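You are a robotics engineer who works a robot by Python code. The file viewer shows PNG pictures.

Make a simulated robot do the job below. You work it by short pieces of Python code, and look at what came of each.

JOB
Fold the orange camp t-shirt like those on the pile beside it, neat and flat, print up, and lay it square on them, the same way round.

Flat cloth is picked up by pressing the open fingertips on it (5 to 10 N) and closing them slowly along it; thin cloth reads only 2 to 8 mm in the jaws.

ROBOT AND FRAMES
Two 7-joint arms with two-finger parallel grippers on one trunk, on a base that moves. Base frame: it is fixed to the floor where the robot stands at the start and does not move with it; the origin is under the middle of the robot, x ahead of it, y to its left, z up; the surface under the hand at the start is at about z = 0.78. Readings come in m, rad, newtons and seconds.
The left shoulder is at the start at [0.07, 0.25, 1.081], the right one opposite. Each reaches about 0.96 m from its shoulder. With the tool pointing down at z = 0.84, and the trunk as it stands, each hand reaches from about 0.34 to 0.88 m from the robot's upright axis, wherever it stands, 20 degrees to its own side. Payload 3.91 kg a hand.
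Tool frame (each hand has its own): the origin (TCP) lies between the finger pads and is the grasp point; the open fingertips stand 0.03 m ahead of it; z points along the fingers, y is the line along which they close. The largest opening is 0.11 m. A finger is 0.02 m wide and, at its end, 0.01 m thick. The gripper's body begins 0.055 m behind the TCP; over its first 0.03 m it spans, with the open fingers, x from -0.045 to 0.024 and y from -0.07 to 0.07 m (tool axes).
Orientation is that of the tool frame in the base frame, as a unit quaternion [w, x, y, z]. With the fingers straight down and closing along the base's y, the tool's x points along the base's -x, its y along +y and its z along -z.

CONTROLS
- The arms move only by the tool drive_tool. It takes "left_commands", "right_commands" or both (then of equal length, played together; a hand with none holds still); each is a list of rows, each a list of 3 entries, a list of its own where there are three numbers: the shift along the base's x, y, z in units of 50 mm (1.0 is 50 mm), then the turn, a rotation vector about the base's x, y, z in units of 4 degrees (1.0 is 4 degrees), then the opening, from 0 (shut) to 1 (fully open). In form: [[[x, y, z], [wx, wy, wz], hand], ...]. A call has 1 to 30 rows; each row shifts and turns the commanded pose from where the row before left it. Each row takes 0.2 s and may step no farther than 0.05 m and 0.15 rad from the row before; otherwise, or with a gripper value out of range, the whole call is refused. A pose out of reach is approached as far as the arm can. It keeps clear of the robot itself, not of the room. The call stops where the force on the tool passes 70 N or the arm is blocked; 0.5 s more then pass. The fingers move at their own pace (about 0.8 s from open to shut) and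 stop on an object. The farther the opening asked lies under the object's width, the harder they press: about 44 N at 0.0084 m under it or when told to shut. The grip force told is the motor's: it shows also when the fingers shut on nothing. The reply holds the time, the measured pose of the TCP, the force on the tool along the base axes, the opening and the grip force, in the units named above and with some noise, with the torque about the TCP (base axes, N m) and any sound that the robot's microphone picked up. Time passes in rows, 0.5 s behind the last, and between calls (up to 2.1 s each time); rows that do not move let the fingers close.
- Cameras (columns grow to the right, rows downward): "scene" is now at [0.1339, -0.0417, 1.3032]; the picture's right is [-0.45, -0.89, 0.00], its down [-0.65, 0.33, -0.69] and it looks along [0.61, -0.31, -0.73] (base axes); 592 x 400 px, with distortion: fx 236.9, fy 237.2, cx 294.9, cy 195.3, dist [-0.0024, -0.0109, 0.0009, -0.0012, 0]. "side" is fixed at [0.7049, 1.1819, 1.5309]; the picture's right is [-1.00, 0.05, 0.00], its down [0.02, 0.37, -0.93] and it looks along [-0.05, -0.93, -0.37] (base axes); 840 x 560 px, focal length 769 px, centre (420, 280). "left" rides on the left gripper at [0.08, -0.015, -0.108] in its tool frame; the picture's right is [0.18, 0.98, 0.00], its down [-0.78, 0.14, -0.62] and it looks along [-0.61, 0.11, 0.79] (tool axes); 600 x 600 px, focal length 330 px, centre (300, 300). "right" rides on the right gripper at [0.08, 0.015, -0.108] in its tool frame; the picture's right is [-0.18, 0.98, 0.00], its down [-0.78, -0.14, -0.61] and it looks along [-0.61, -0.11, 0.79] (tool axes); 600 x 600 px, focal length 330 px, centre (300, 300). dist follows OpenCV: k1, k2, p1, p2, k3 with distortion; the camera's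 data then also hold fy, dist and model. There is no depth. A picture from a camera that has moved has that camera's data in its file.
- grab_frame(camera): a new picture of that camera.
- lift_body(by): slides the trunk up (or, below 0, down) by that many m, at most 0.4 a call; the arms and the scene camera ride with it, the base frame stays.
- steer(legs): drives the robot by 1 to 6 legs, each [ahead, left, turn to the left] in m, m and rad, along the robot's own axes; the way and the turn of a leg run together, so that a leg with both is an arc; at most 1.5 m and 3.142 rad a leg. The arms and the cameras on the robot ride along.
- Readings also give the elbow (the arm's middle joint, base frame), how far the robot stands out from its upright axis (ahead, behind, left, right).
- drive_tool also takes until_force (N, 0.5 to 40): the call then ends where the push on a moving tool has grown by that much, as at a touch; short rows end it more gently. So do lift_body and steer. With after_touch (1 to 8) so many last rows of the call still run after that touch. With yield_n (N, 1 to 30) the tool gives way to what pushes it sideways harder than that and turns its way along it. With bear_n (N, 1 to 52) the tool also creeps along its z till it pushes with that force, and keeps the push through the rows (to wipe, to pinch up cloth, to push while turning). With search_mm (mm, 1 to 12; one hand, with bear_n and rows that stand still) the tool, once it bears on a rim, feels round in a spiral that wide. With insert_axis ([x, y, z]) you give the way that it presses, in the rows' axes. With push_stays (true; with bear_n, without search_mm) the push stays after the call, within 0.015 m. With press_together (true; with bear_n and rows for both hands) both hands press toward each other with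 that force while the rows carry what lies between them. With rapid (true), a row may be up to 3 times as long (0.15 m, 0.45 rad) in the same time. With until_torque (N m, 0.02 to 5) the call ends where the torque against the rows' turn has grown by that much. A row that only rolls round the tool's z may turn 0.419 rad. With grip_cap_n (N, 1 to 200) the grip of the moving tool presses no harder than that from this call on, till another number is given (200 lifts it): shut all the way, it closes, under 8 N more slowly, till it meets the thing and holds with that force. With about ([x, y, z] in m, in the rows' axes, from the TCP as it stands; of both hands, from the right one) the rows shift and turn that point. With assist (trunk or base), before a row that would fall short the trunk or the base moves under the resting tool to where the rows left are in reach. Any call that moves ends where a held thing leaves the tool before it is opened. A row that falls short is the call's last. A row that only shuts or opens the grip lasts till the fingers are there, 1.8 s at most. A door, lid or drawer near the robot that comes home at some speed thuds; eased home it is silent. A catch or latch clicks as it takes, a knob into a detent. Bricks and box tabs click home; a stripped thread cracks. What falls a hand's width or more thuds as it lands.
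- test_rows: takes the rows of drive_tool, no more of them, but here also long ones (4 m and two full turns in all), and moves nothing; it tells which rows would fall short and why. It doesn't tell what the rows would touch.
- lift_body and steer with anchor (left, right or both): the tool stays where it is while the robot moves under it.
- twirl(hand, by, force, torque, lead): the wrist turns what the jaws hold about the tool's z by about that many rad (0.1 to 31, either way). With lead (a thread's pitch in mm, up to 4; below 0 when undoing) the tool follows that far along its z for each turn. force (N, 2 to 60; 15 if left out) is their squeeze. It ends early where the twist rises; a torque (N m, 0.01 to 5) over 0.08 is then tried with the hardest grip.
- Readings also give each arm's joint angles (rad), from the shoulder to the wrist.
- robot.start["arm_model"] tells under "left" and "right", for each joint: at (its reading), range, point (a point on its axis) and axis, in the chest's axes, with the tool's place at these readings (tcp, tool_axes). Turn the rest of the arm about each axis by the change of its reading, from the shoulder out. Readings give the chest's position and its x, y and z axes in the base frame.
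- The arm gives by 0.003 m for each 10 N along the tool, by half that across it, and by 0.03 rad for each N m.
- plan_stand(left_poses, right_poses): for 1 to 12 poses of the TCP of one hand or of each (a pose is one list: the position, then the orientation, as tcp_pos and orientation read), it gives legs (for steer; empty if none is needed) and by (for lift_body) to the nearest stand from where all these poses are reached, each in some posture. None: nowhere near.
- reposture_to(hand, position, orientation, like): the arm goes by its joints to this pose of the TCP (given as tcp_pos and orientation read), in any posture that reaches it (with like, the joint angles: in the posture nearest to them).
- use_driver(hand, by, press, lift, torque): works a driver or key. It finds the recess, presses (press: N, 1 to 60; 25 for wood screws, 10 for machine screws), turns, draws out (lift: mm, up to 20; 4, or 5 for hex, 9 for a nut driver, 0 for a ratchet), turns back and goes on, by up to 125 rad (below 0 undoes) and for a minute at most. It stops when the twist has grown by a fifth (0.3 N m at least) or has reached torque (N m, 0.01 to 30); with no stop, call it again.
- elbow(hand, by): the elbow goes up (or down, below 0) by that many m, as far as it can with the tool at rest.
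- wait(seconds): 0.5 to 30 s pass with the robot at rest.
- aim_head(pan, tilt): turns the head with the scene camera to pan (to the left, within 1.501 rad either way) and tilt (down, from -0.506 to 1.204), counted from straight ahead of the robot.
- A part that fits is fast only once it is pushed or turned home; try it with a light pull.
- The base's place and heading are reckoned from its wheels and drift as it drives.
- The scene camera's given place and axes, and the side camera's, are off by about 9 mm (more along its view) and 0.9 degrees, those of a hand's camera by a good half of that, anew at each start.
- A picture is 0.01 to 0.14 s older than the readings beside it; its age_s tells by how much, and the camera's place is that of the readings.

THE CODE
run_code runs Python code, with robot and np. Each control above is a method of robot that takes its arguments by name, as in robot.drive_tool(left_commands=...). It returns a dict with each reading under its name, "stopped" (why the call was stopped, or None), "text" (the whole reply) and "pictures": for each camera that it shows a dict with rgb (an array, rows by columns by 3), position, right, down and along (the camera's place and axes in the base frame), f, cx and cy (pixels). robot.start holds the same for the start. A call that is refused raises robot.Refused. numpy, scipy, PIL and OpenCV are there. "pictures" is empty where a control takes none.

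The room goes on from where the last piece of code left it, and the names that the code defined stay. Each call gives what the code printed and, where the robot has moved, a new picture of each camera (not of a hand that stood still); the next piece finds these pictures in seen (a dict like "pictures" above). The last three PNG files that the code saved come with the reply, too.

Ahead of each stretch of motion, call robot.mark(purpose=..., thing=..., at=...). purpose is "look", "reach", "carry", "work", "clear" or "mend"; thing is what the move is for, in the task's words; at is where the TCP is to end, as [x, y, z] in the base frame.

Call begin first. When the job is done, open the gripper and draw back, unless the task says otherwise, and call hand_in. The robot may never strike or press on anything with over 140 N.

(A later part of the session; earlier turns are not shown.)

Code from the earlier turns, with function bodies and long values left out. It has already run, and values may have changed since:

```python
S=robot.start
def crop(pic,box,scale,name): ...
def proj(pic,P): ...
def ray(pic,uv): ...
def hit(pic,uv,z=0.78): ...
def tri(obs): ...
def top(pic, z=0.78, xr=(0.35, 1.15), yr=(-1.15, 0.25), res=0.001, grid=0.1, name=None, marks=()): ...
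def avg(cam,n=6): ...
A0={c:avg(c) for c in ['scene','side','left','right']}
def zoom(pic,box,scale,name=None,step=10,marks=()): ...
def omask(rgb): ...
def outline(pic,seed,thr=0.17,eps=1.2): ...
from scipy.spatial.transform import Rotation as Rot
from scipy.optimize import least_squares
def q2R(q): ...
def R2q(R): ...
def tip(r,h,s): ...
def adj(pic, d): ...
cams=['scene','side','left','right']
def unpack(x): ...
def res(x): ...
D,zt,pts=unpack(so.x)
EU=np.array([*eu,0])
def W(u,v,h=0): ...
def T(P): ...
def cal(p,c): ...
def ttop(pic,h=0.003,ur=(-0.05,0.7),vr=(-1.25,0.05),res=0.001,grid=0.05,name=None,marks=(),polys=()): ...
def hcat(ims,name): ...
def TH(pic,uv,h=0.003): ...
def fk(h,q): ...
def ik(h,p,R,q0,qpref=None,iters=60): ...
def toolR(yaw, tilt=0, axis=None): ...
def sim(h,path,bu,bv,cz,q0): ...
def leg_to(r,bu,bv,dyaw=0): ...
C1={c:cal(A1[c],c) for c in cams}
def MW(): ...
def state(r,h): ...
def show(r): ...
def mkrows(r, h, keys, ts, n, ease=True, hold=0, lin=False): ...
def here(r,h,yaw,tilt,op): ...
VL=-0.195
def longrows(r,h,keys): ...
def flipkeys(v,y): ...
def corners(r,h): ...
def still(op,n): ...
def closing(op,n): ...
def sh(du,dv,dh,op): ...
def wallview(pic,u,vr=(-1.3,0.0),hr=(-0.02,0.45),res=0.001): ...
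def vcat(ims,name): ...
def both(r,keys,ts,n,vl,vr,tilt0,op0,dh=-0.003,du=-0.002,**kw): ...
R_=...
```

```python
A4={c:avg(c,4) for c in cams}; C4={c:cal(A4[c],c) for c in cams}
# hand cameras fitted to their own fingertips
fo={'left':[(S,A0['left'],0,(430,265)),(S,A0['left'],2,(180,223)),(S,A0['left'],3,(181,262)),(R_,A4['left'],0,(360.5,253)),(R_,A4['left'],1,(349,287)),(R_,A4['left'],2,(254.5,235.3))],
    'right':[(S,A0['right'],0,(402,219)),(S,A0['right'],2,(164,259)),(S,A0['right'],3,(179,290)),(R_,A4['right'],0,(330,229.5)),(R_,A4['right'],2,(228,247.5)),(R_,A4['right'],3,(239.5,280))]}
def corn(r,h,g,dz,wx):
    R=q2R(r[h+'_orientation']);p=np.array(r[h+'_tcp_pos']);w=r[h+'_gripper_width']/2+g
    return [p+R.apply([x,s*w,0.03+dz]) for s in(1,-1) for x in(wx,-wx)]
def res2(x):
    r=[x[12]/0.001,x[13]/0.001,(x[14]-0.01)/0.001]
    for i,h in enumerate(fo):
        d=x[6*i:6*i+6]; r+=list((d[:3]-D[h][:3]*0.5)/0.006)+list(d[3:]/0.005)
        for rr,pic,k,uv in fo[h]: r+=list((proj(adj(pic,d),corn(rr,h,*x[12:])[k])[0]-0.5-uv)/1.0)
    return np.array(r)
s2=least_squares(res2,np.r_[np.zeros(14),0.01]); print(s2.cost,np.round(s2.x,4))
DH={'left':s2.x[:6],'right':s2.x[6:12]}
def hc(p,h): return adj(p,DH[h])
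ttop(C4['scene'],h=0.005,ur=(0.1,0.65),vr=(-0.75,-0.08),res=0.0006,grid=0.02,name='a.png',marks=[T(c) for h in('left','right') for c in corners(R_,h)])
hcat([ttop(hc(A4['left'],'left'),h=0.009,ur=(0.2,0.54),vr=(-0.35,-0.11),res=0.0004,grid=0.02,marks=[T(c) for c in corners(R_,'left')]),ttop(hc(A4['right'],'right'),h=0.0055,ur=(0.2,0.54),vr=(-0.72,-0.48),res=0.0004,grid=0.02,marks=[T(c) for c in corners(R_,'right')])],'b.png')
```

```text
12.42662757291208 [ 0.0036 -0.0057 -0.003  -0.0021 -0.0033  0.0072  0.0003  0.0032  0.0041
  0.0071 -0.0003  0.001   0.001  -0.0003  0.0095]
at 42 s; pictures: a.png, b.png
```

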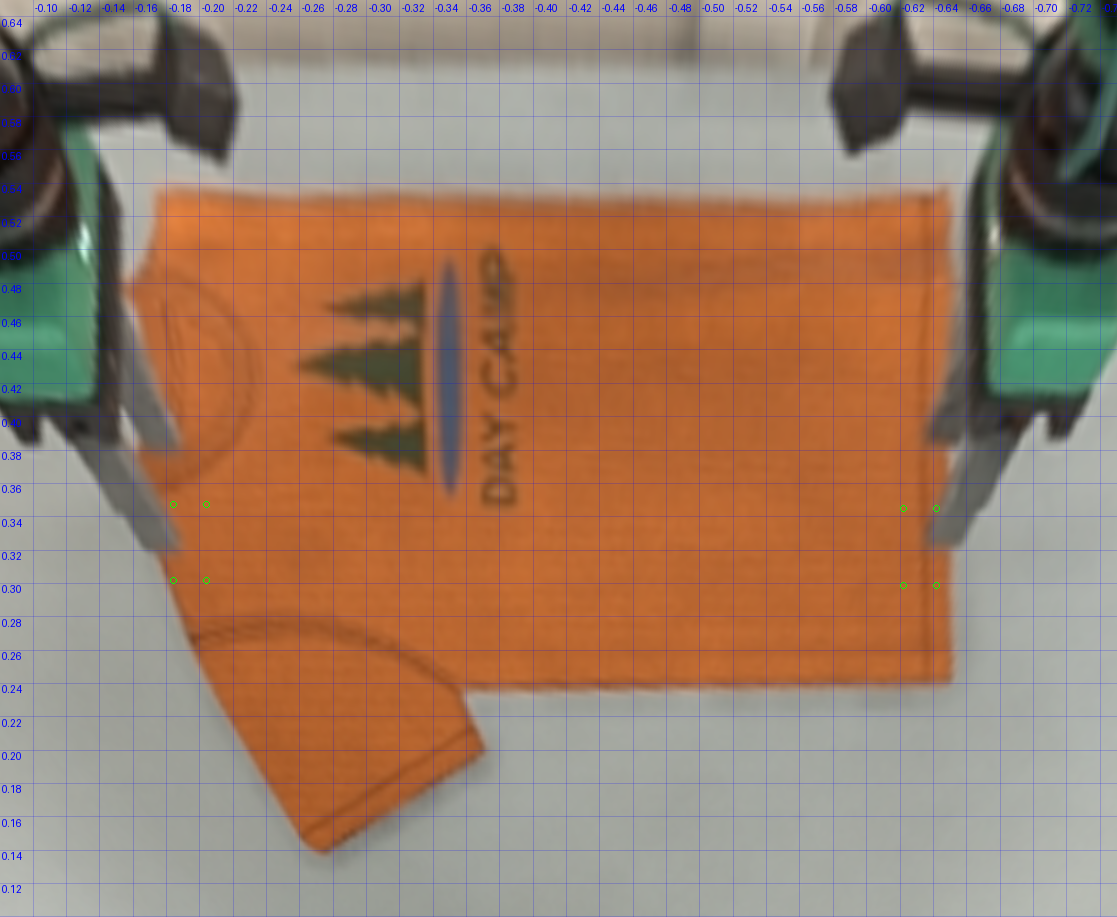

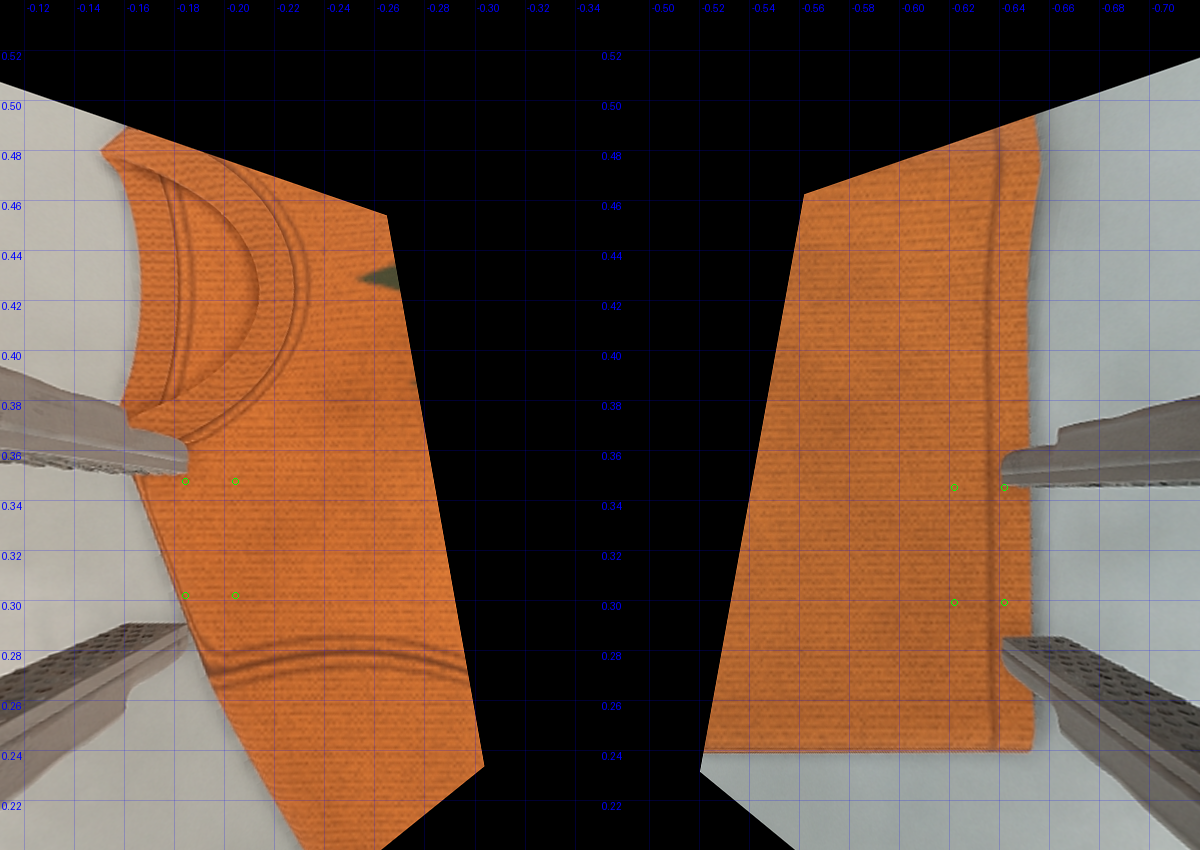

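```python
VL=-0.198
robot.mark(purpose='reach',thing='orange camp t-shirt',at=W(0.321,VL,0.037).tolist())
R_=robot.drive_tool(**both(R_,[(0.321,0.0135,0,0.046)],[0,1],5,VL,-0.633,0,0.046,du=0),grip_cap_n=200)
R_=robot.drive_tool(left_commands=still(0.046,6),right_commands=still(0.046,6),bear_n=7.5); show(R_)
robot.mark(purpose='work',thing='orange camp t-shirt',at=W(0.342,VL,0.037).tolist())
rows=[sh(0.002,0,0,0.046-0.004*(i+1)) for i in range(9)]+[sh(0.002,0,0,0),sh(0.001,0,0,0)]+still(0,2)
R_=robot.drive_tool(left_commands=rows,right_commands=rows,bear_n=7.5); show(R_)
```

```text
t 44.6 stopped None
left tip [ 0.321  -0.1987  0.0073] x [-0. -1.  0.] z [ 0. -0. -1.] w 0.0456 g 0.1 F [-1.2  0.2  9. ] M [ 0.03 -0.16  0.05] q [ 1.43  0.8  -1.56  1.81  1.45 -1.5   2.58] elb [0.11 0.1  0.26]
right tip [ 0.3215 -0.6331  0.0048] x [-0.  1. -0.] z [ 0.01 -0.   -1.  ] w 0.0461 g 0.1 F [ 0.7 -0.5  7.2] M [-0.03  0.14  0.01] q [ 1.4   0.79 -1.53  1.81 -1.72  1.52 -0.55] elb [ 0.11 -0.94  0.25]
chest [-0.251 -0.42   0.297]
["left joints allow a turn about the tool's z of: [5.585, -0.349]", "right joints allow a turn about the tool's z of: [3.491, -2.443]"]
t 47.4 stopped None
left tip [ 0.3419 -0.1987  0.0077] x [-0. -1.  0.] z [-0. -0. -1.] w 0.004 g 44.3 F [-2.5 -1.3  7.7] M [-0.    0.01  0.02] q [ 1.43  0.77 -1.55  1.73  1.46 -1.5   2.53] elb [0.11 0.09 0.26]
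right tip [ 0.3421 -0.6327  0.005 ] x [ 0.  1. -0.] z [ 0. -0. -1.] w 0.0044 g 13.4 F [-2.4  0.6  7.4] M [-0.05  0.06 -0.02] q [ 1.4   0.76 -1.52  1.74 -1.71  1.52 -0.58] elb [ 0.12 -0.93  0.25]
chest [-0.251 -0.42   0.297]
["left joints allow a turn about the tool's z of: [5.411, -0.524]", "right joints allow a turn about the tool's z of: [3.665, -2.269]"]
at 47 s; pictures: scene, right, left, side
```

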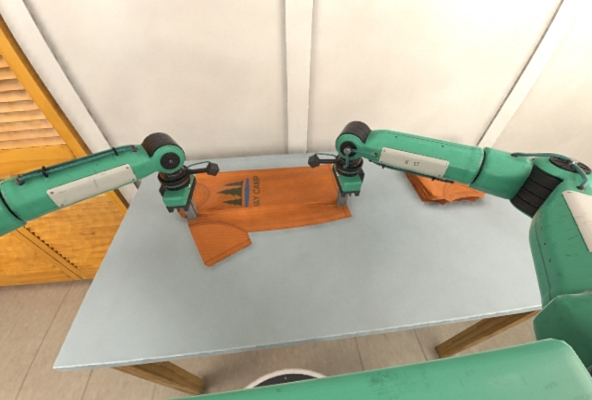

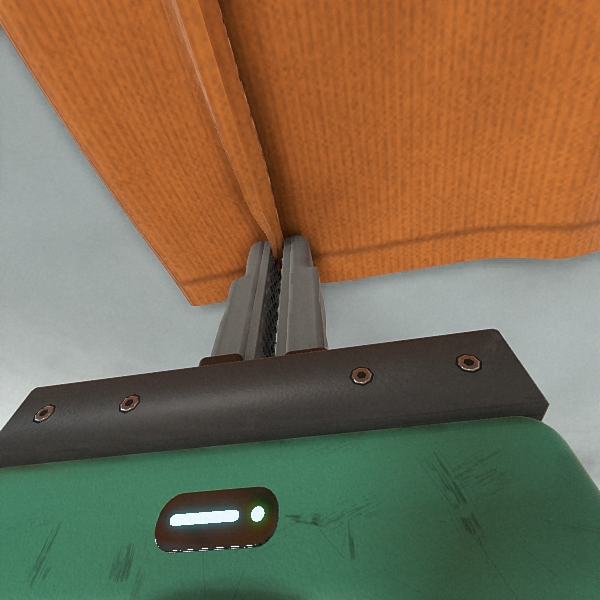

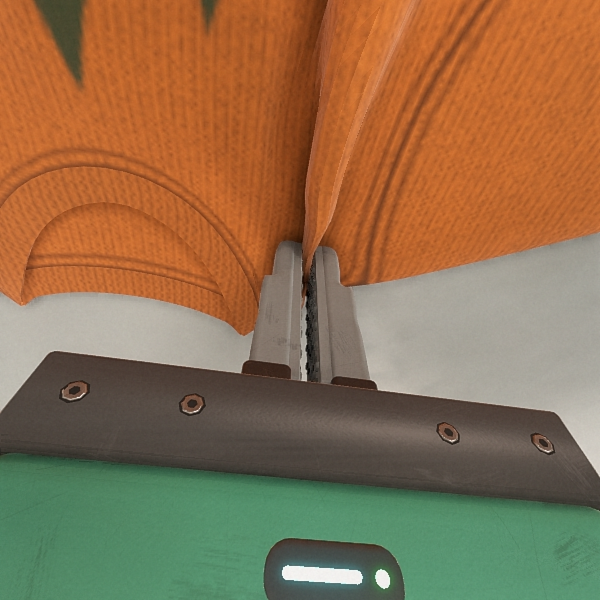

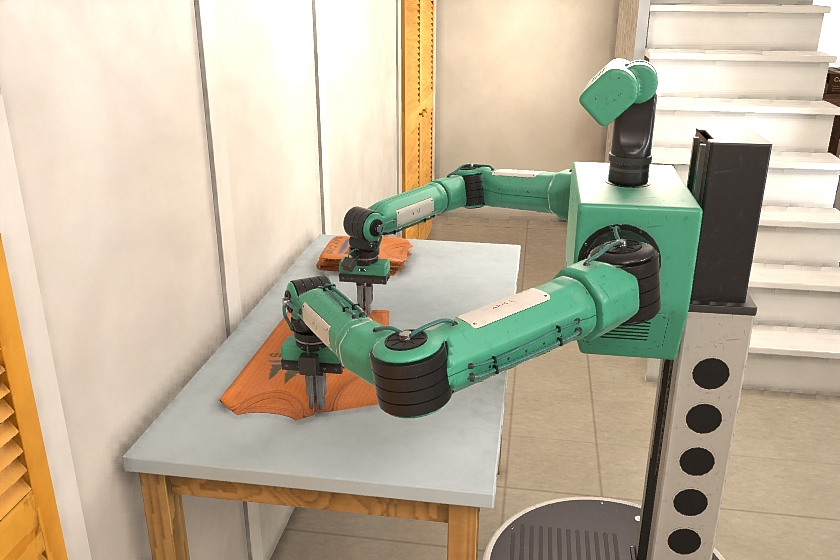

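```python
robot.mark(purpose='work',thing='orange camp t-shirt',at=W(0.48,VL,0.21).tolist())
cmd=both(R_,[(0.352,0.045,2,0),(0.385,0.102,6,0),(0.44,0.157,10,0),(0.49,0.185,14,0)],[0,0.17,0.45,0.76,1],17,VL,-0.633,0,0,du=0)
R_=robot.drive_tool(**cmd); show(R_)
kl=[(0.42,VL,0.11,90,25,0),(0.335,VL,0.02,90,30,0),(0.32,VL,0.025,90,30,0.03),(0.30,VL,0.07,90,20,0.03)]
kr=[(k[0],-0.633,k[2]-0.003,-90,k[4],k[5]) for k in kl]
print(robot.test_rows(left_commands=longrows(R_,'left',kl),right_commands=longrows(R_,'right',kr))['text'])
```

```text
t 51.2 stopped None
left tip [ 0.4905 -0.1973  0.1814] x [-0. -1.  0.] z [ 0.24 -0.   -0.97] w 0.004 g 44.1 F [-0.2 -0.9 -0.4] M [0.04 0.03 0.03] q [ 1.66  0.6  -1.45  1.35  1.44 -1.57  2.32] elb [0.16 0.04 0.33]
right tip [ 0.4907 -0.6326  0.1782] x [ 0.  1. -0.] z [ 0.24 -0.   -0.97] w 0.0042 g 12.4 F [ 0.1  0.8 -0.7] M [-0.02  0.02 -0.02] q [ 1.64  0.59 -1.42  1.37 -1.74  1.59 -0.8 ] elb [ 0.16 -0.87  0.32]
chest [-0.248 -0.42   0.298]
["left joints allow a turn about the tool's z of: [5.236, -0.698]", "right joints allow a turn about the tool's z of: [3.84, -2.094]"]
every row is in reach
at 51 s; pictures: scene, right, left, side
```

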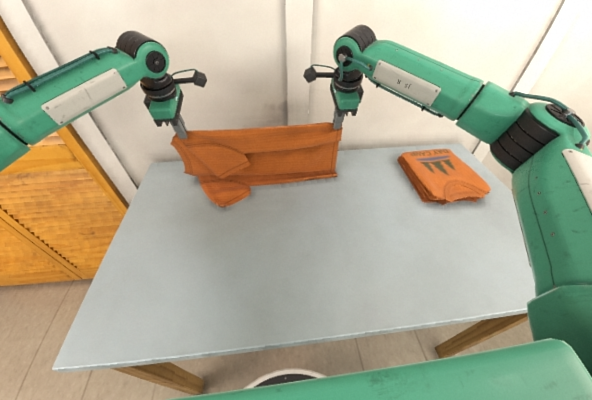

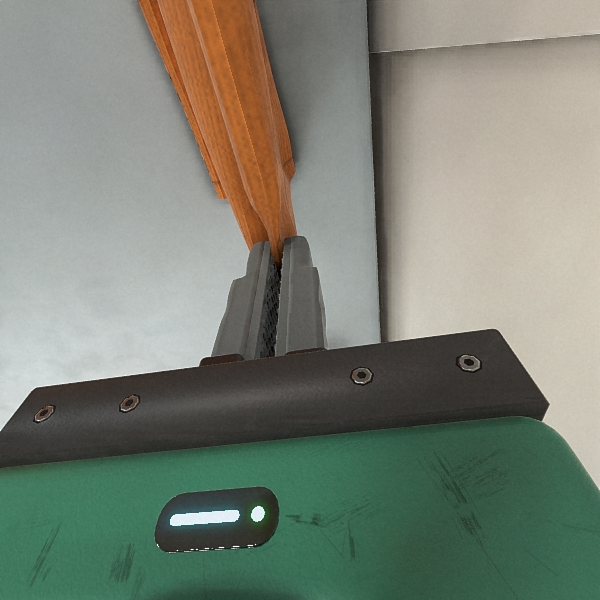

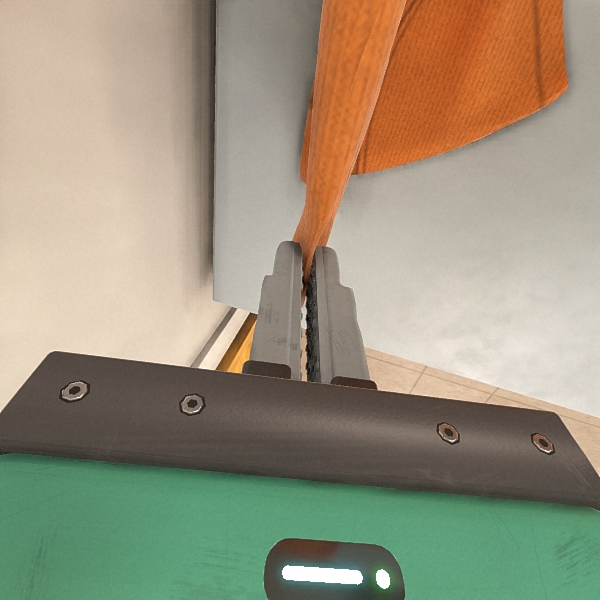

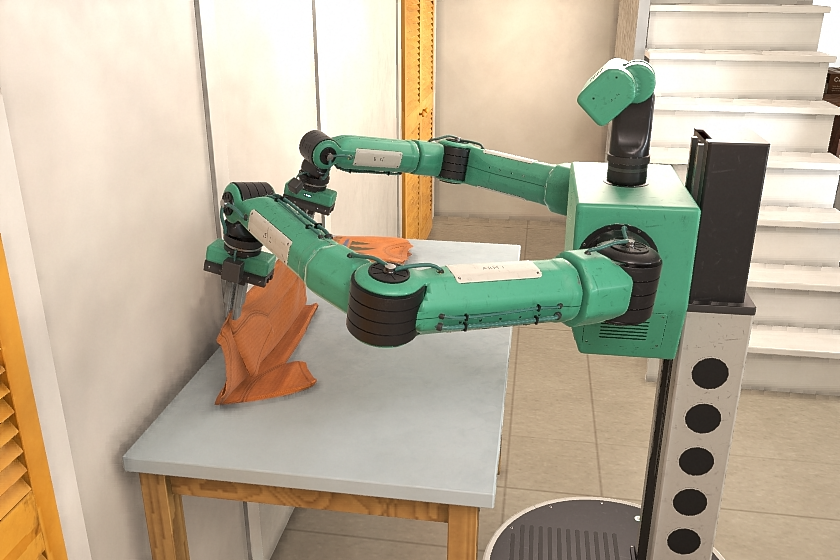

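```python
A5={c:avg(c,5) for c in cams}; C5={c:cal(A5[c],c) for c in cams}
zoom(A5['scene'],(160,110,360,220),6.5,'a.png',10)
zoom(A5['side'],(200,260,340,420),6.5,'b.png',10)
hcat([ttop(C5['scene'],h=0.005,ur=(0.3,0.62),vr=(-0.7,-0.12),res=0.0008,grid=0.02),ttop(C5['side'],h=0.005,ur=(0.3,0.62),vr=(-0.7,-0.12),res=0.0008,grid=0.02)],'c.png')
```

```text
at 52 s; pictures: a.png, b.png, c.png
```

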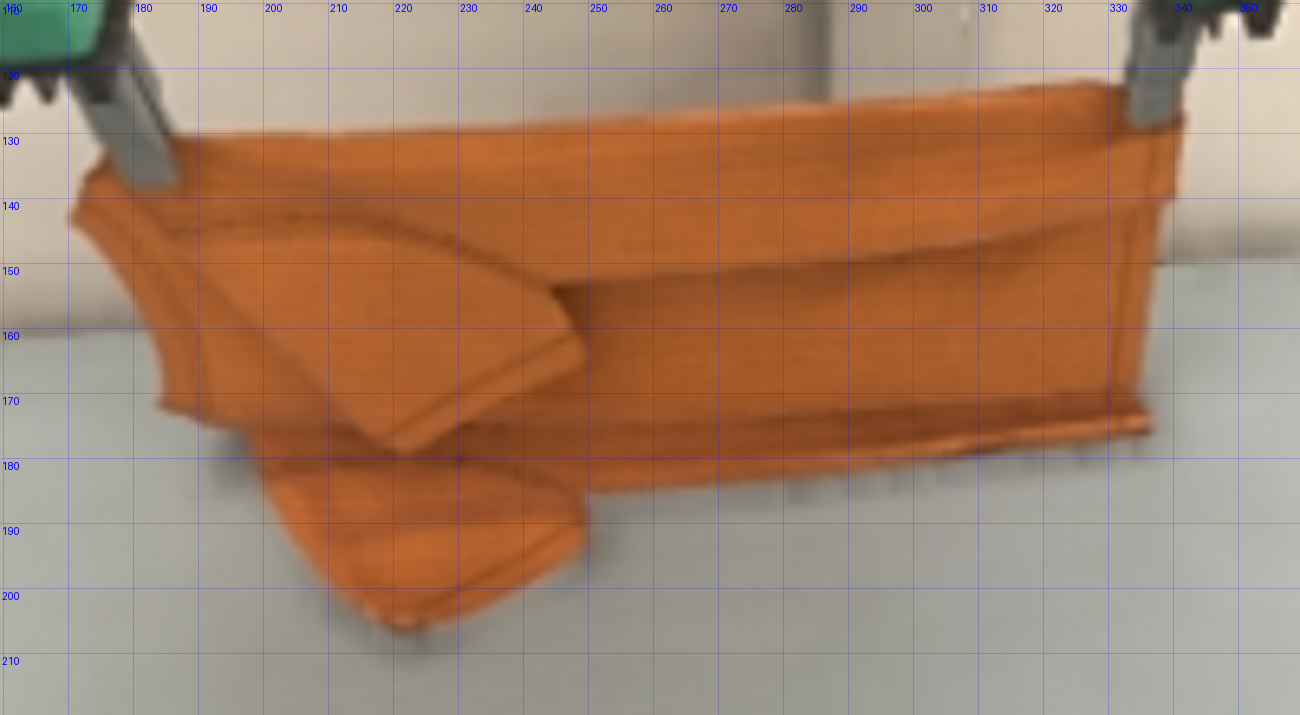

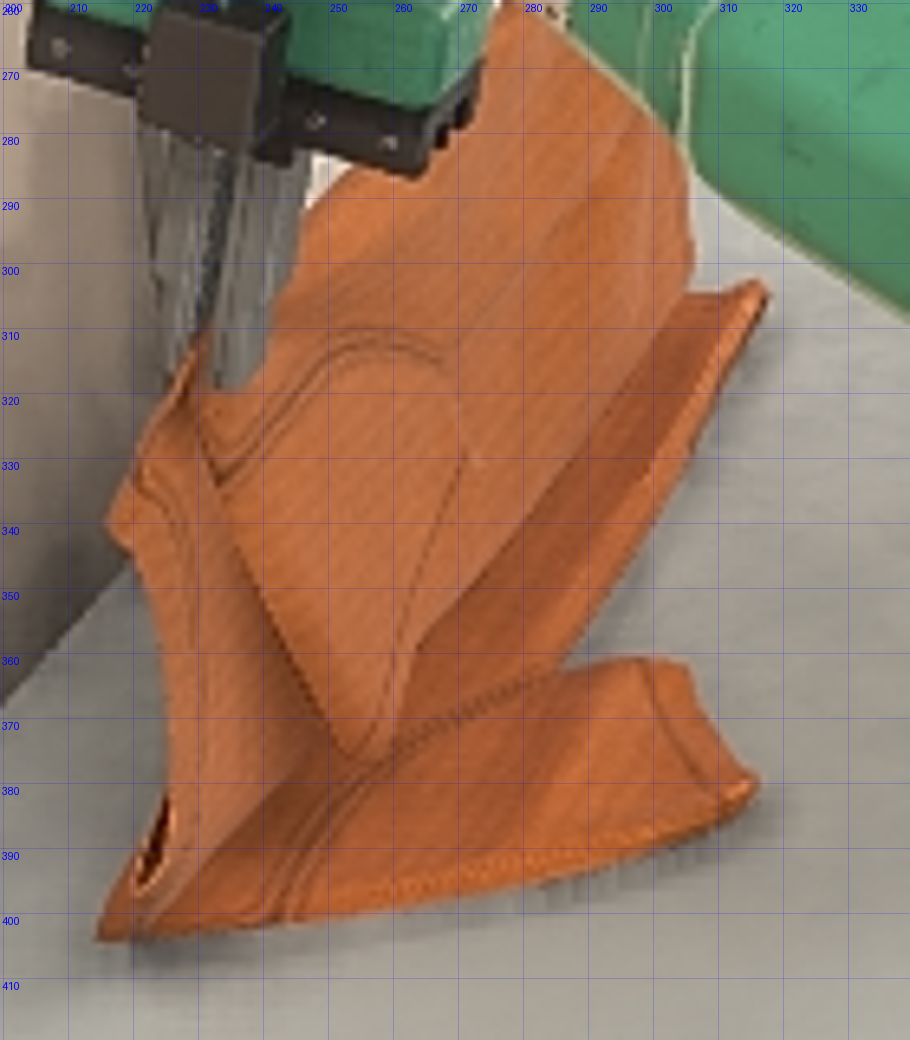

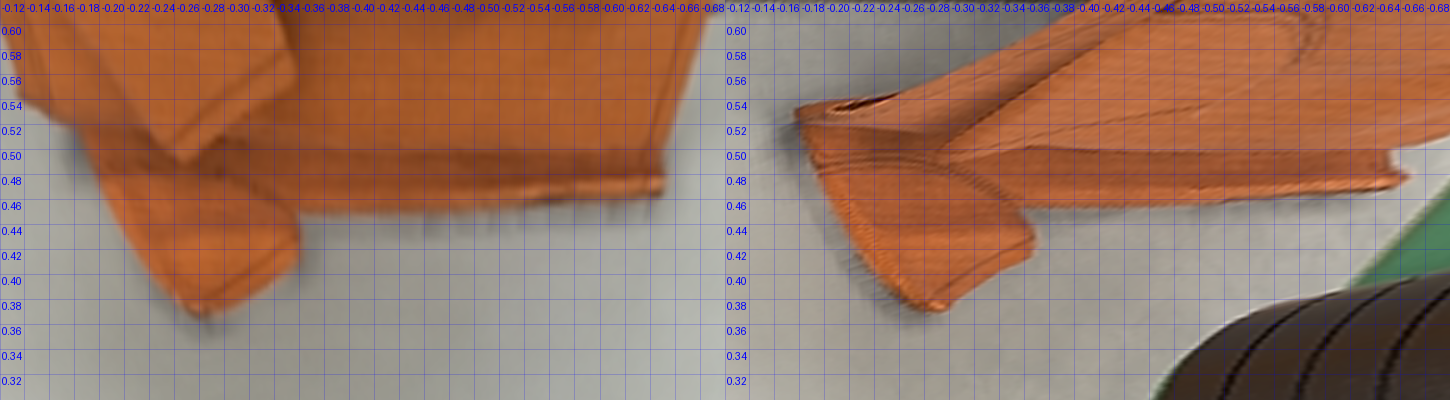

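```python
def enh(pic,lo=60,hi=230):
    p=dict(pic); g=pic['rgb'][...,0].astype(float); g=np.clip((g-lo)/(hi-lo),0,1)*255; p['rgb']=np.repeat(g[...,None],3,2).astype(np.uint8); return p
hcat([zoom(enh(A5['left'],110,220),(290,0,600,200),2.6,step=20),zoom(enh(A5['right'],90,220),(130,0,320,240),2.6,step=20)],'a.png')
zoom(enh(A5['side'],110,230),(235,295,330,410),9,'b.png',10)
L5=hc(A5['left'],'left')
for nm,o in {'tip':[(C5['scene'],(221,206.5)),(C5['side'],(315,381.5)),(L5,(566,90))],'slv2':[(C5['scene'],(250,193.5)),(C5['side'],(305,362.5))],'pit':[(C5['scene'],(249.5,185.3)),(C5['side'],(285,362.5))],'hem':[(C5['scene'],(336.5,176)),(C5['side'],(317.5,305))],'tip2':[(C5['scene'],(221.5,179.3)),(C5['side'],(255,376.5))]}.items():
    p,e=tri([(a,np.array(b)+.5) for a,b in o]); print(nm,np.round(T(p),3),np.round(e,4))
```

```text
tip [ 0.365 -0.279  0.011] [0.0025 0.0039 0.004 ]
slv2 [ 0.413 -0.36   0.005] [0.0004 0.0004]
pit [ 0.455 -0.358  0.003] [0.0011 0.0011]
hem [ 0.468 -0.65   0.005] [0.002 0.002]
tip2 [ 0.485 -0.268  0.014] [0.0033 0.0033]
at 52 s; pictures: a.png, b.png
```

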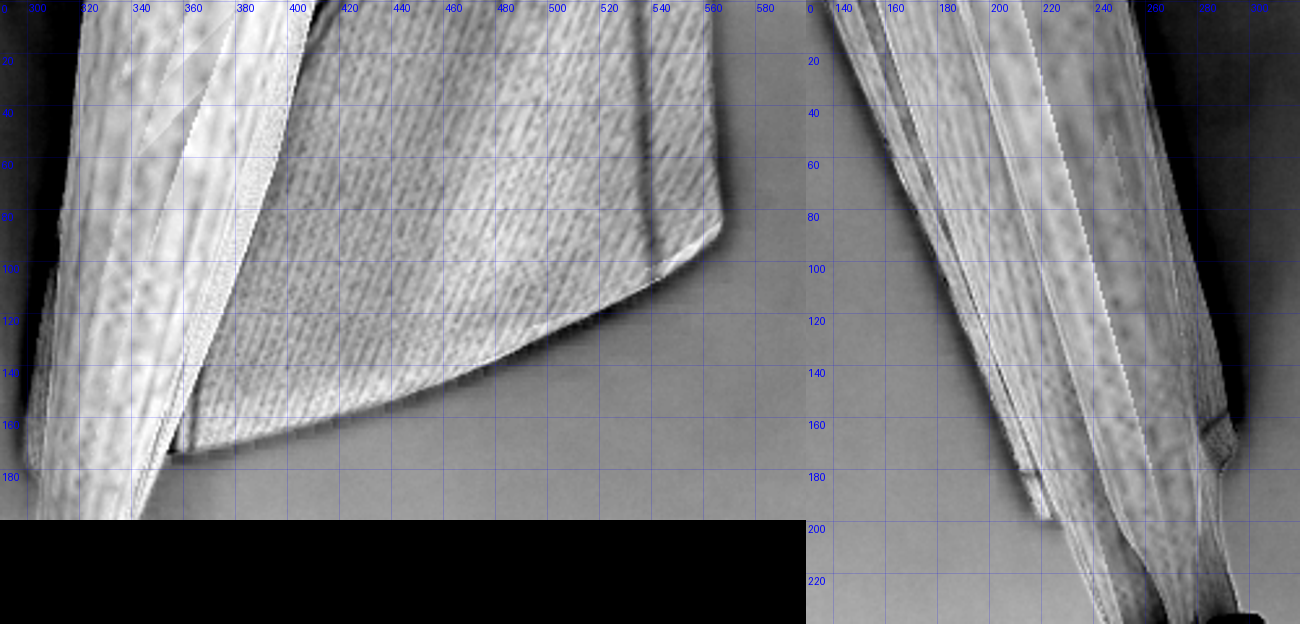

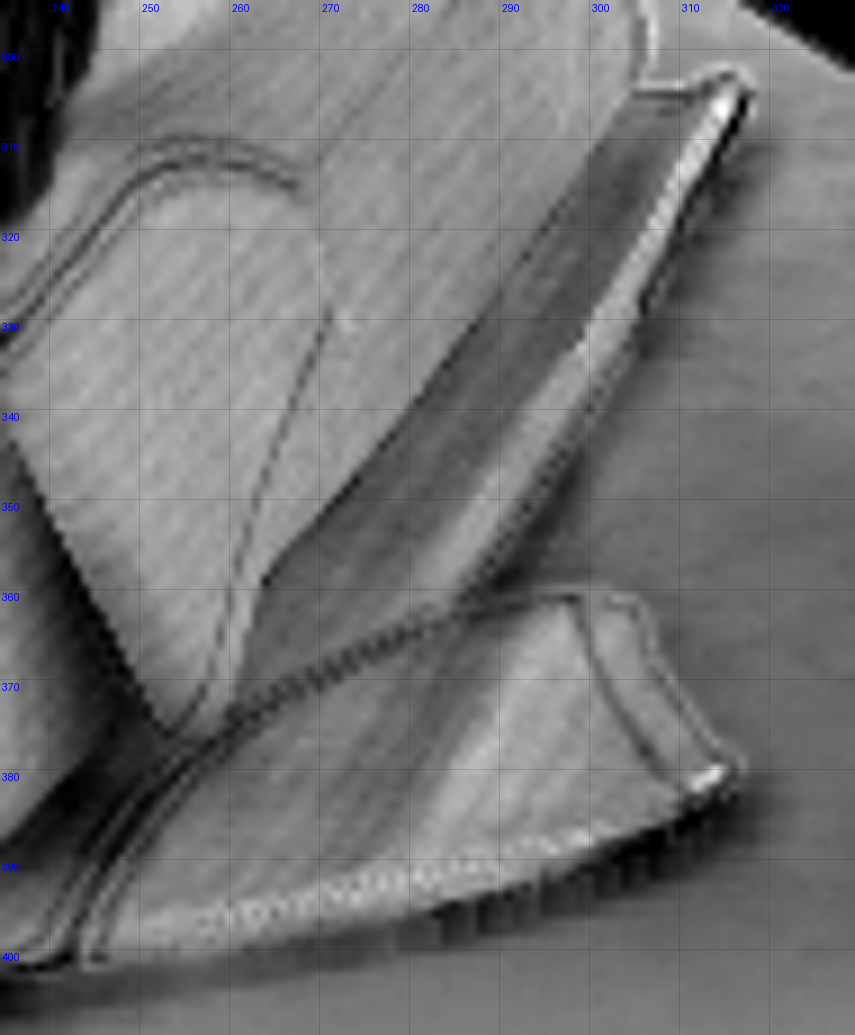

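```python
robot.mark(purpose='work',thing='orange camp t-shirt',at=W(0.33,VL,0.048).tolist())
cmd=both(R_,[(0.515,0.181,16,0),(0.503,0.163,18,0),(0.43,0.098,24,0),(0.372,0.048,25,0),(0.341,0.02,25,0)],[0,0.13,0.24,0.58,0.85,1],22,VL,-0.633,14,0,du=0)
R_=robot.drive_tool(**cmd); show(R_)
```

```text
t 57.3 stopped None
left tip [ 0.3404 -0.198   0.0197] x [ 0. -1.  0.] z [ 0.42 -0.   -0.91] w 0.0039 g 43.8 F [-0.1 -0.7 -0.4] M [ 0.04 -0.    0.04] q [ 1.41  0.9  -1.59  2.04  1.   -1.32  2.8 ] elb [0.08 0.13 0.26]
right tip [ 0.3402 -0.6332  0.0167] x [-0.01  1.    0.  ] z [ 0.42  0.   -0.91] w 0.0042 g 12.6 F [ 0.2  0.9 -0.5] M [-0.01  0.03 -0.01] q [ 1.38  0.88 -1.56  2.05 -2.15  1.34 -0.35] elb [ 0.08 -0.97  0.25]
chest [-0.25  -0.42   0.297]
["left joints allow a turn about the tool's z of: [6.109, -0.349]", "right joints allow a turn about the tool's z of: [4.189, -2.793]"]
at 57 s; pictures: scene, right, left, side
```

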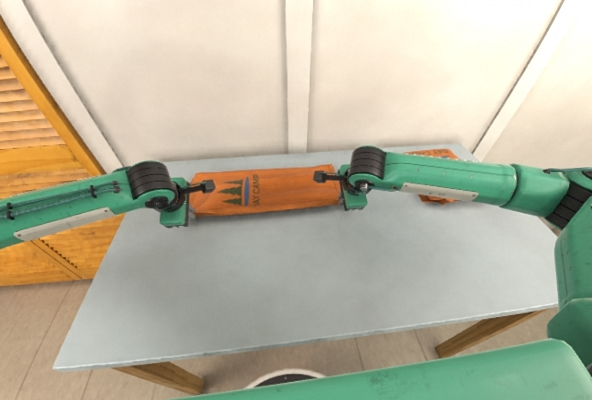

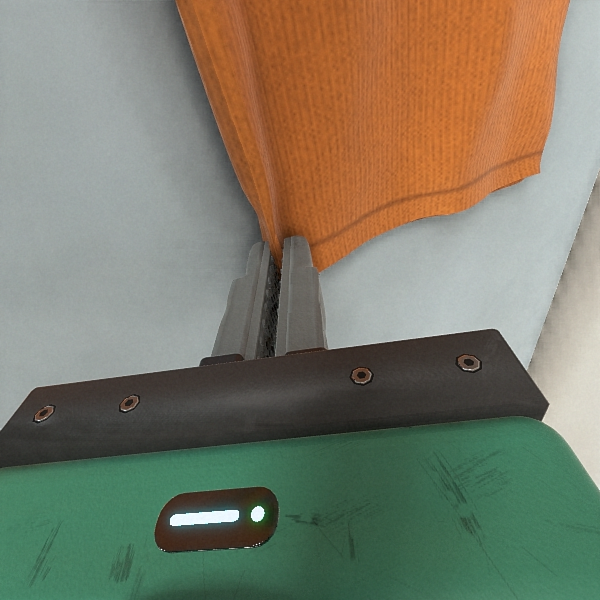

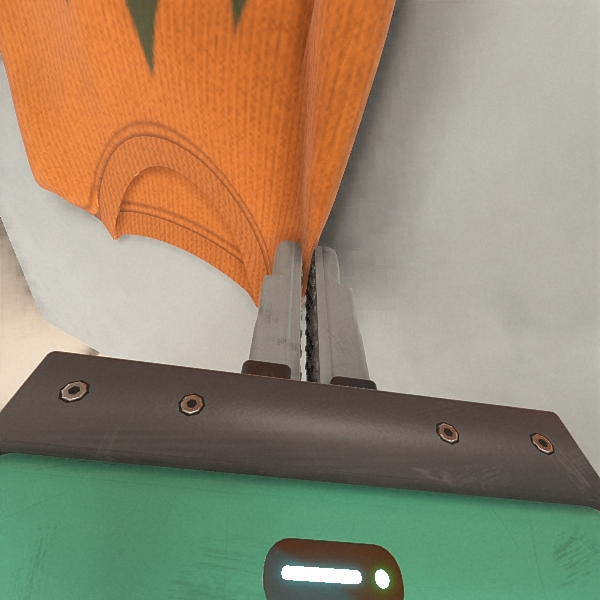

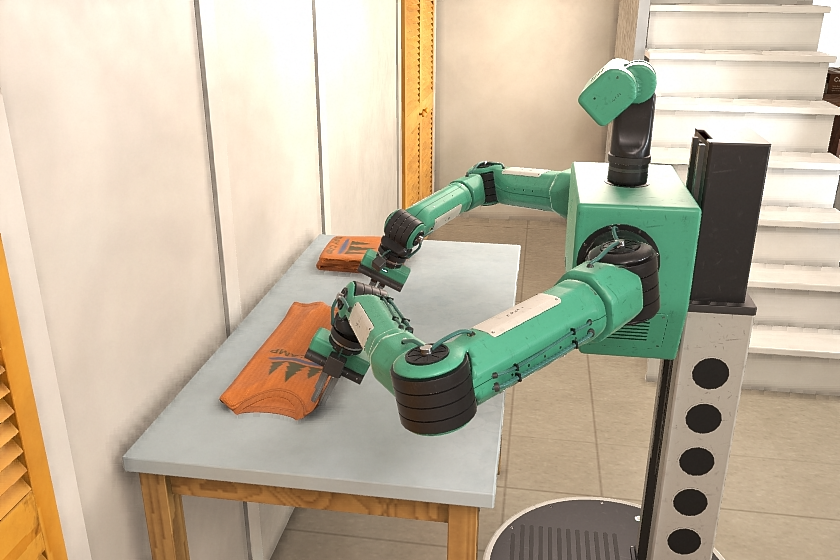

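```python
A6={c:avg(c,4) for c in cams}; C6={c:cal(A6[c],c) for c in cams}
ttop(C6['scene'],h=0.01,ur=(0.25,0.6),vr=(-0.72,-0.1),res=0.0005,grid=0.02,name='a.png')
zoom(A6['side'],(210,280,350,430),6.5,'b.png',10)
hcat([ttop(hc(A6['left'],'left'),h=0.014,ur=(0.28,0.58),vr=(-0.35,-0.11),res=0.0004,grid=0.02),ttop(hc(A6['right'],'right'),h=0.010,ur=(0.28,0.58),vr=(-0.72,-0.48),res=0.0004,grid=0.02)],'c.png')
```

```text
at 57 s; pictures: a.png, b.png, c.png
```

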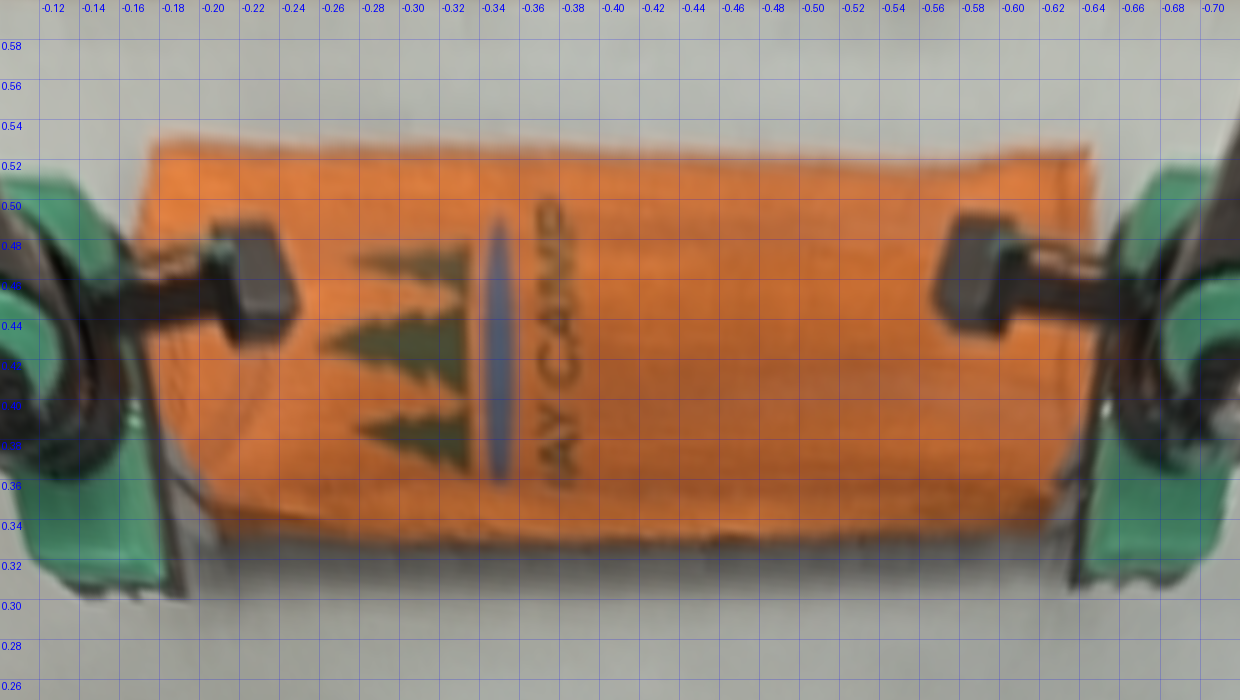

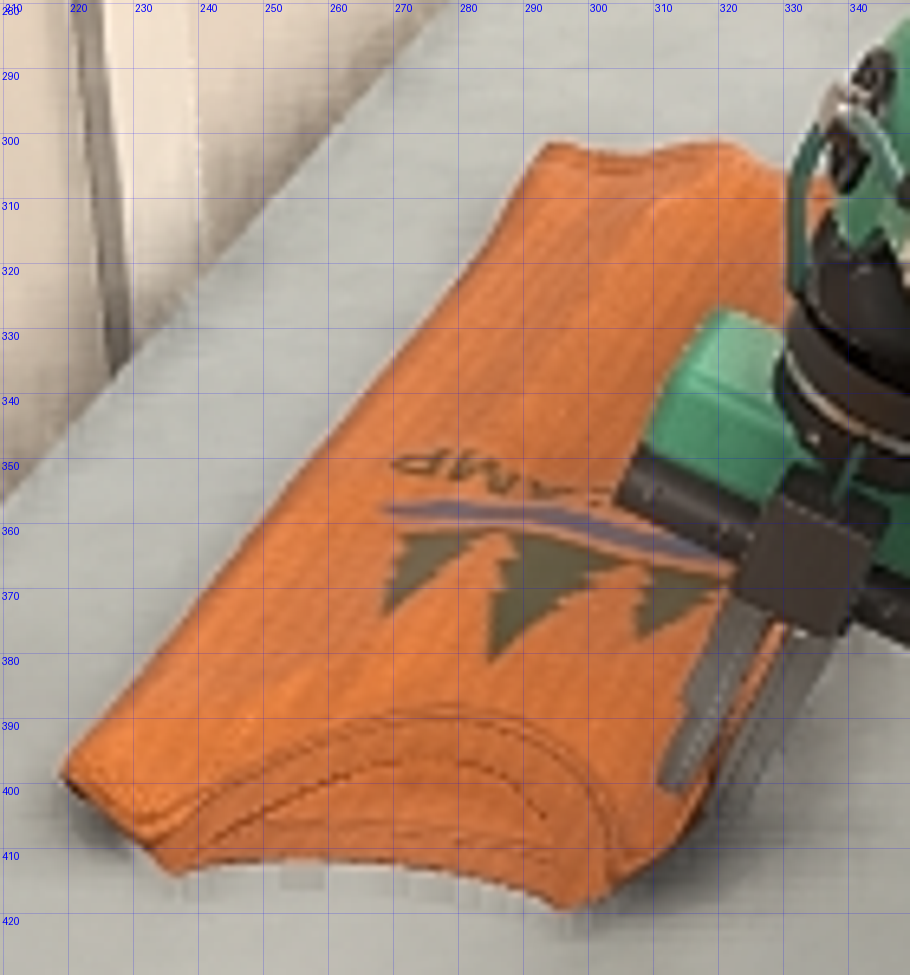

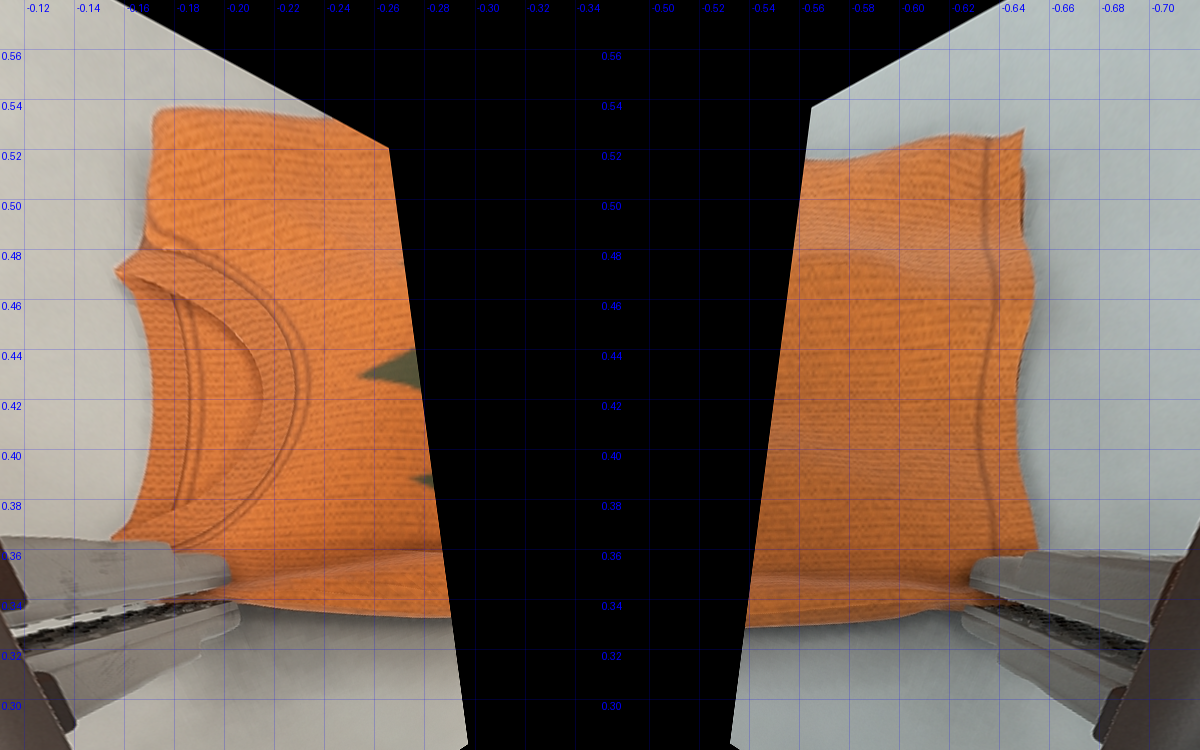

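```python
robot.mark(purpose='clear',thing='orange camp t-shirt',at=W(0.29,VL,0.085).tolist())
R_=robot.drive_tool(**both(R_,[(0.330,0.024,24,0.028)],[0,1],3,VL,-0.633,25,0,du=0,hold=1,ease=False))
R_=robot.drive_tool(**both(R_,[(0.305,0.06,16,0.04)],[0,1],5,VL,-0.633,24,0.028,du=0)); show(R_)
def longrows(r,h,keys):
    p0=np.array(r[h+'_tcp_pos']);R0=q2R(r[h+'_orientation']).as_matrix();rows=[]
    for k in keys:
        R=MW()@toolR(k[3],k[4])
        if len(k)>6: R=Rot.from_rotvec(EU*np.radians(k[6])).as_matrix()@R
        p=W(*k[:3])-0.03*R[:,2]
        rows.append([((p-p0)/0.05).tolist(),(Rot.from_matrix(R@R0.T).as_rotvec()/np.radians(4)).tolist(),k[5]/0.11]);p0,R0=p,R
    return rows
for tl in (0,5,10):
    kl=[(0.36,-0.22,0.08,0,5,0.05),(0.43,-0.29,0.08,-90,0,0.05),(0.503,-0.406,0.05,-180,0,0.05),(0.503,-0.406,0.01,-180,0,0.05)]
    kr=[(0.31,-0.58,0.08,-120,10,0.05),(0.32,-0.5,0.08,-150,tl,0.05),(0.338,-0.406,0.05,-180,tl,0.05),(0.338,-0.406,0.01,-180,tl,0.05)]
    print(tl,robot.test_rows(left_commands=longrows(R_,'left',kl),right_commands=longrows(R_,'right',kr))['text'])
A7={c:avg(c,5) for c in ['scene','side']}; C7={c:cal(A7[c],c) for c in A7}
ttop(C7['scene'],h=0.01,ur=(0.25,0.6),vr=(-0.72,-0.1),res=0.0005,grid=0.02,name='a.png')
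```

```text
t 60.1 stopped None
left tip [ 0.3052 -0.1983  0.0602] x [-0. -1. -0.] z [ 0.28  0.   -0.96] w 0.0389 g 0.0 F [-0.1 -0.3 -0.6] M [ 0.05 -0.05  0.05] q [ 1.5   0.91 -1.55  2.08  1.25 -1.45  2.75] elb [0.08 0.13 0.28]
right tip [ 0.3053 -0.6324  0.0571] x [0. 1. 0.] z [ 0.27  0.   -0.96] w 0.039 g 0.2 F [ 0.4  0.2 -0.6] M [-0.02  0.03 -0.01] q [ 1.46  0.89 -1.51  2.07 -1.9   1.48 -0.38] elb [ 0.08 -0.97  0.27]
chest [-0.25  -0.42   0.297]
["left joints allow a turn about the tool's z of: [5.76, -0.175]", "right joints allow a turn about the tool's z of: [3.491, -2.618]"]
0 every row is in reach
5 every row is in reach
10 every row is in reach
at 60 s; pictures: scene, right, left, side, a.png
```

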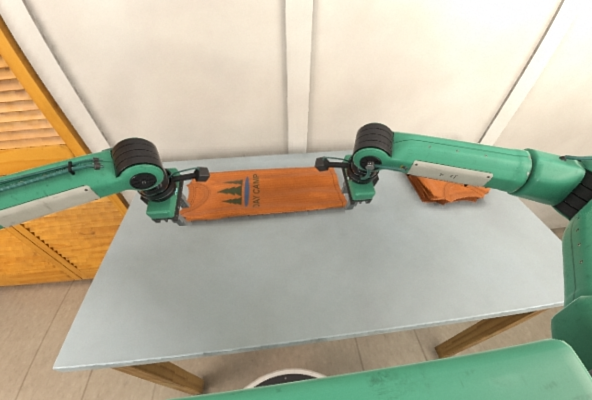

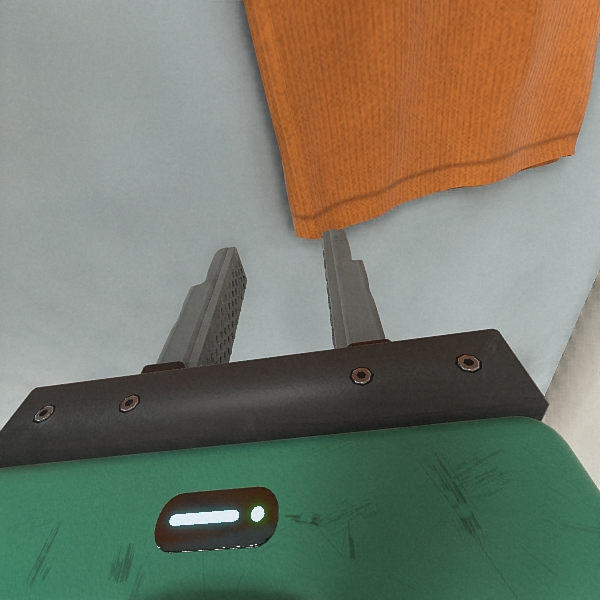

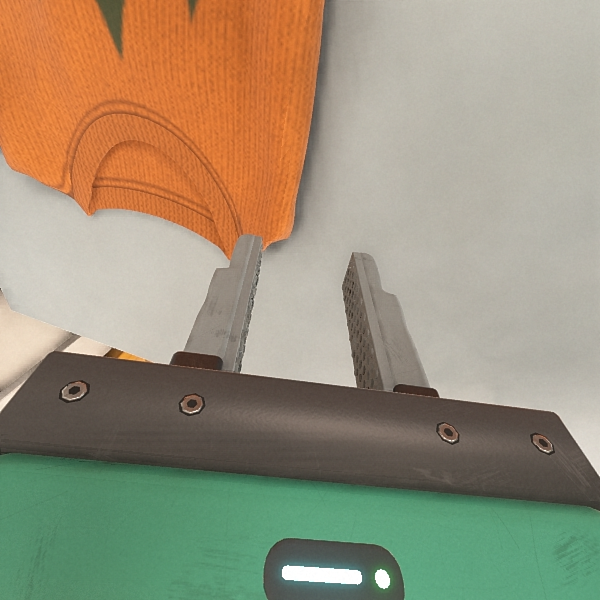

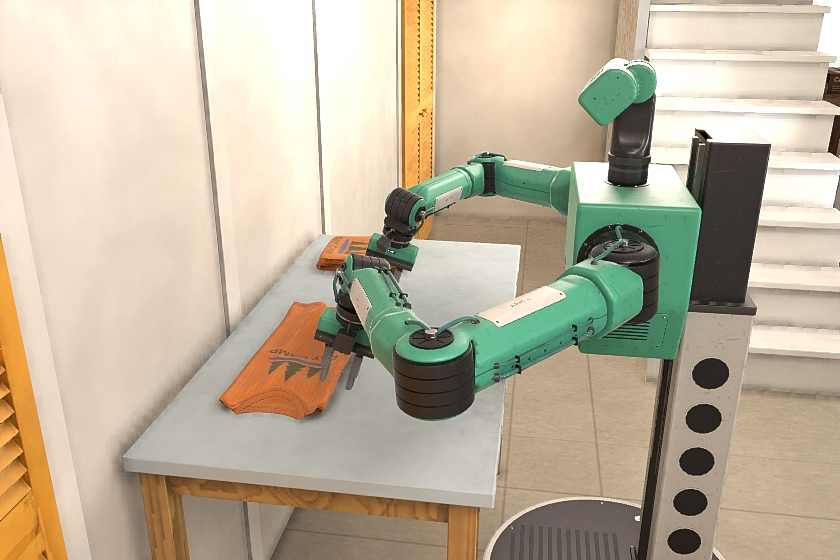

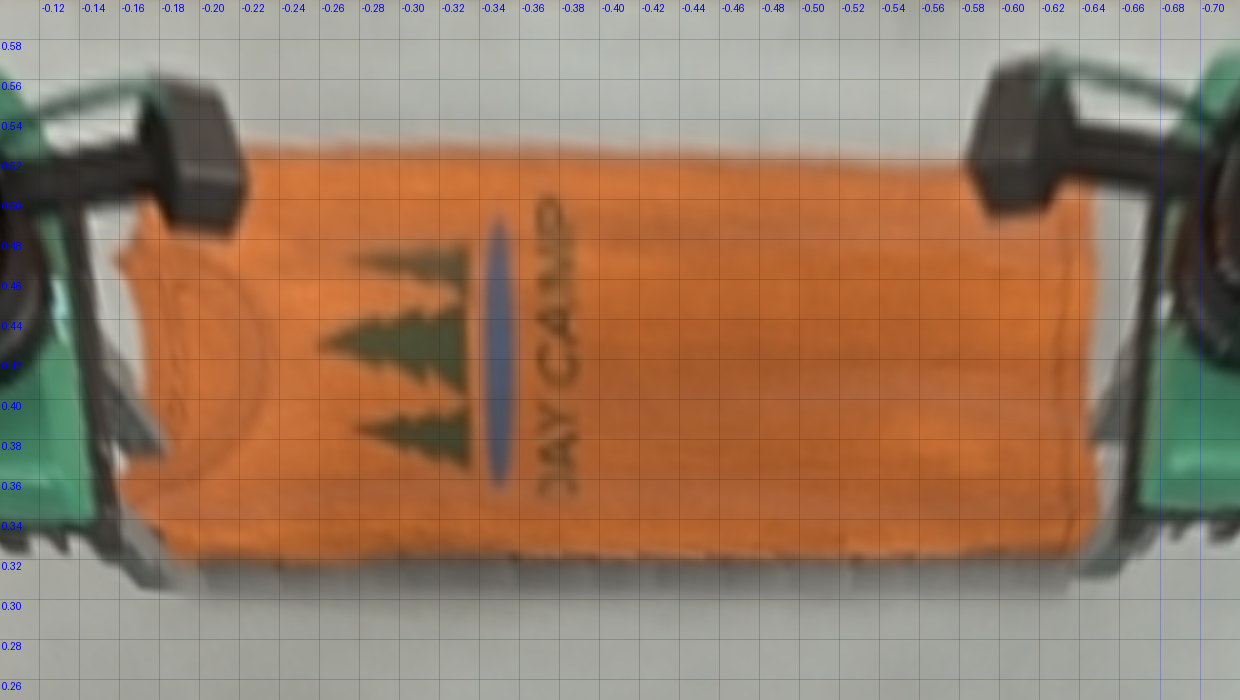

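```python
B7={c:avg(c,4) for c in ['left','right']}
zoom(enh(A7['side'],110,240),(210,285,350,430),6.5,'a.png',10)
hcat([zoom(enh(B7['left'],140,240),(0,0,350,280),2,step=50),zoom(enh(B7['right'],120,220),(230,0,600,280),2,step=50)],'b.png')
zoom(A7['scene'],(170,150,370,240),7,'c.png',10)
# table leg feet
print('right front leg',np.round(T(hit(C1['scene'],(434,340),0.0)),3), 'left front leg',np.round(T(hit(C1['scene'],(203,373),0.0)),3))
```

```text
right front leg [ 0.031 -1.153 -0.779] left front leg [ 0.027 -0.051 -0.779]
at 60 s; pictures: a.png, b.png, c.png
```

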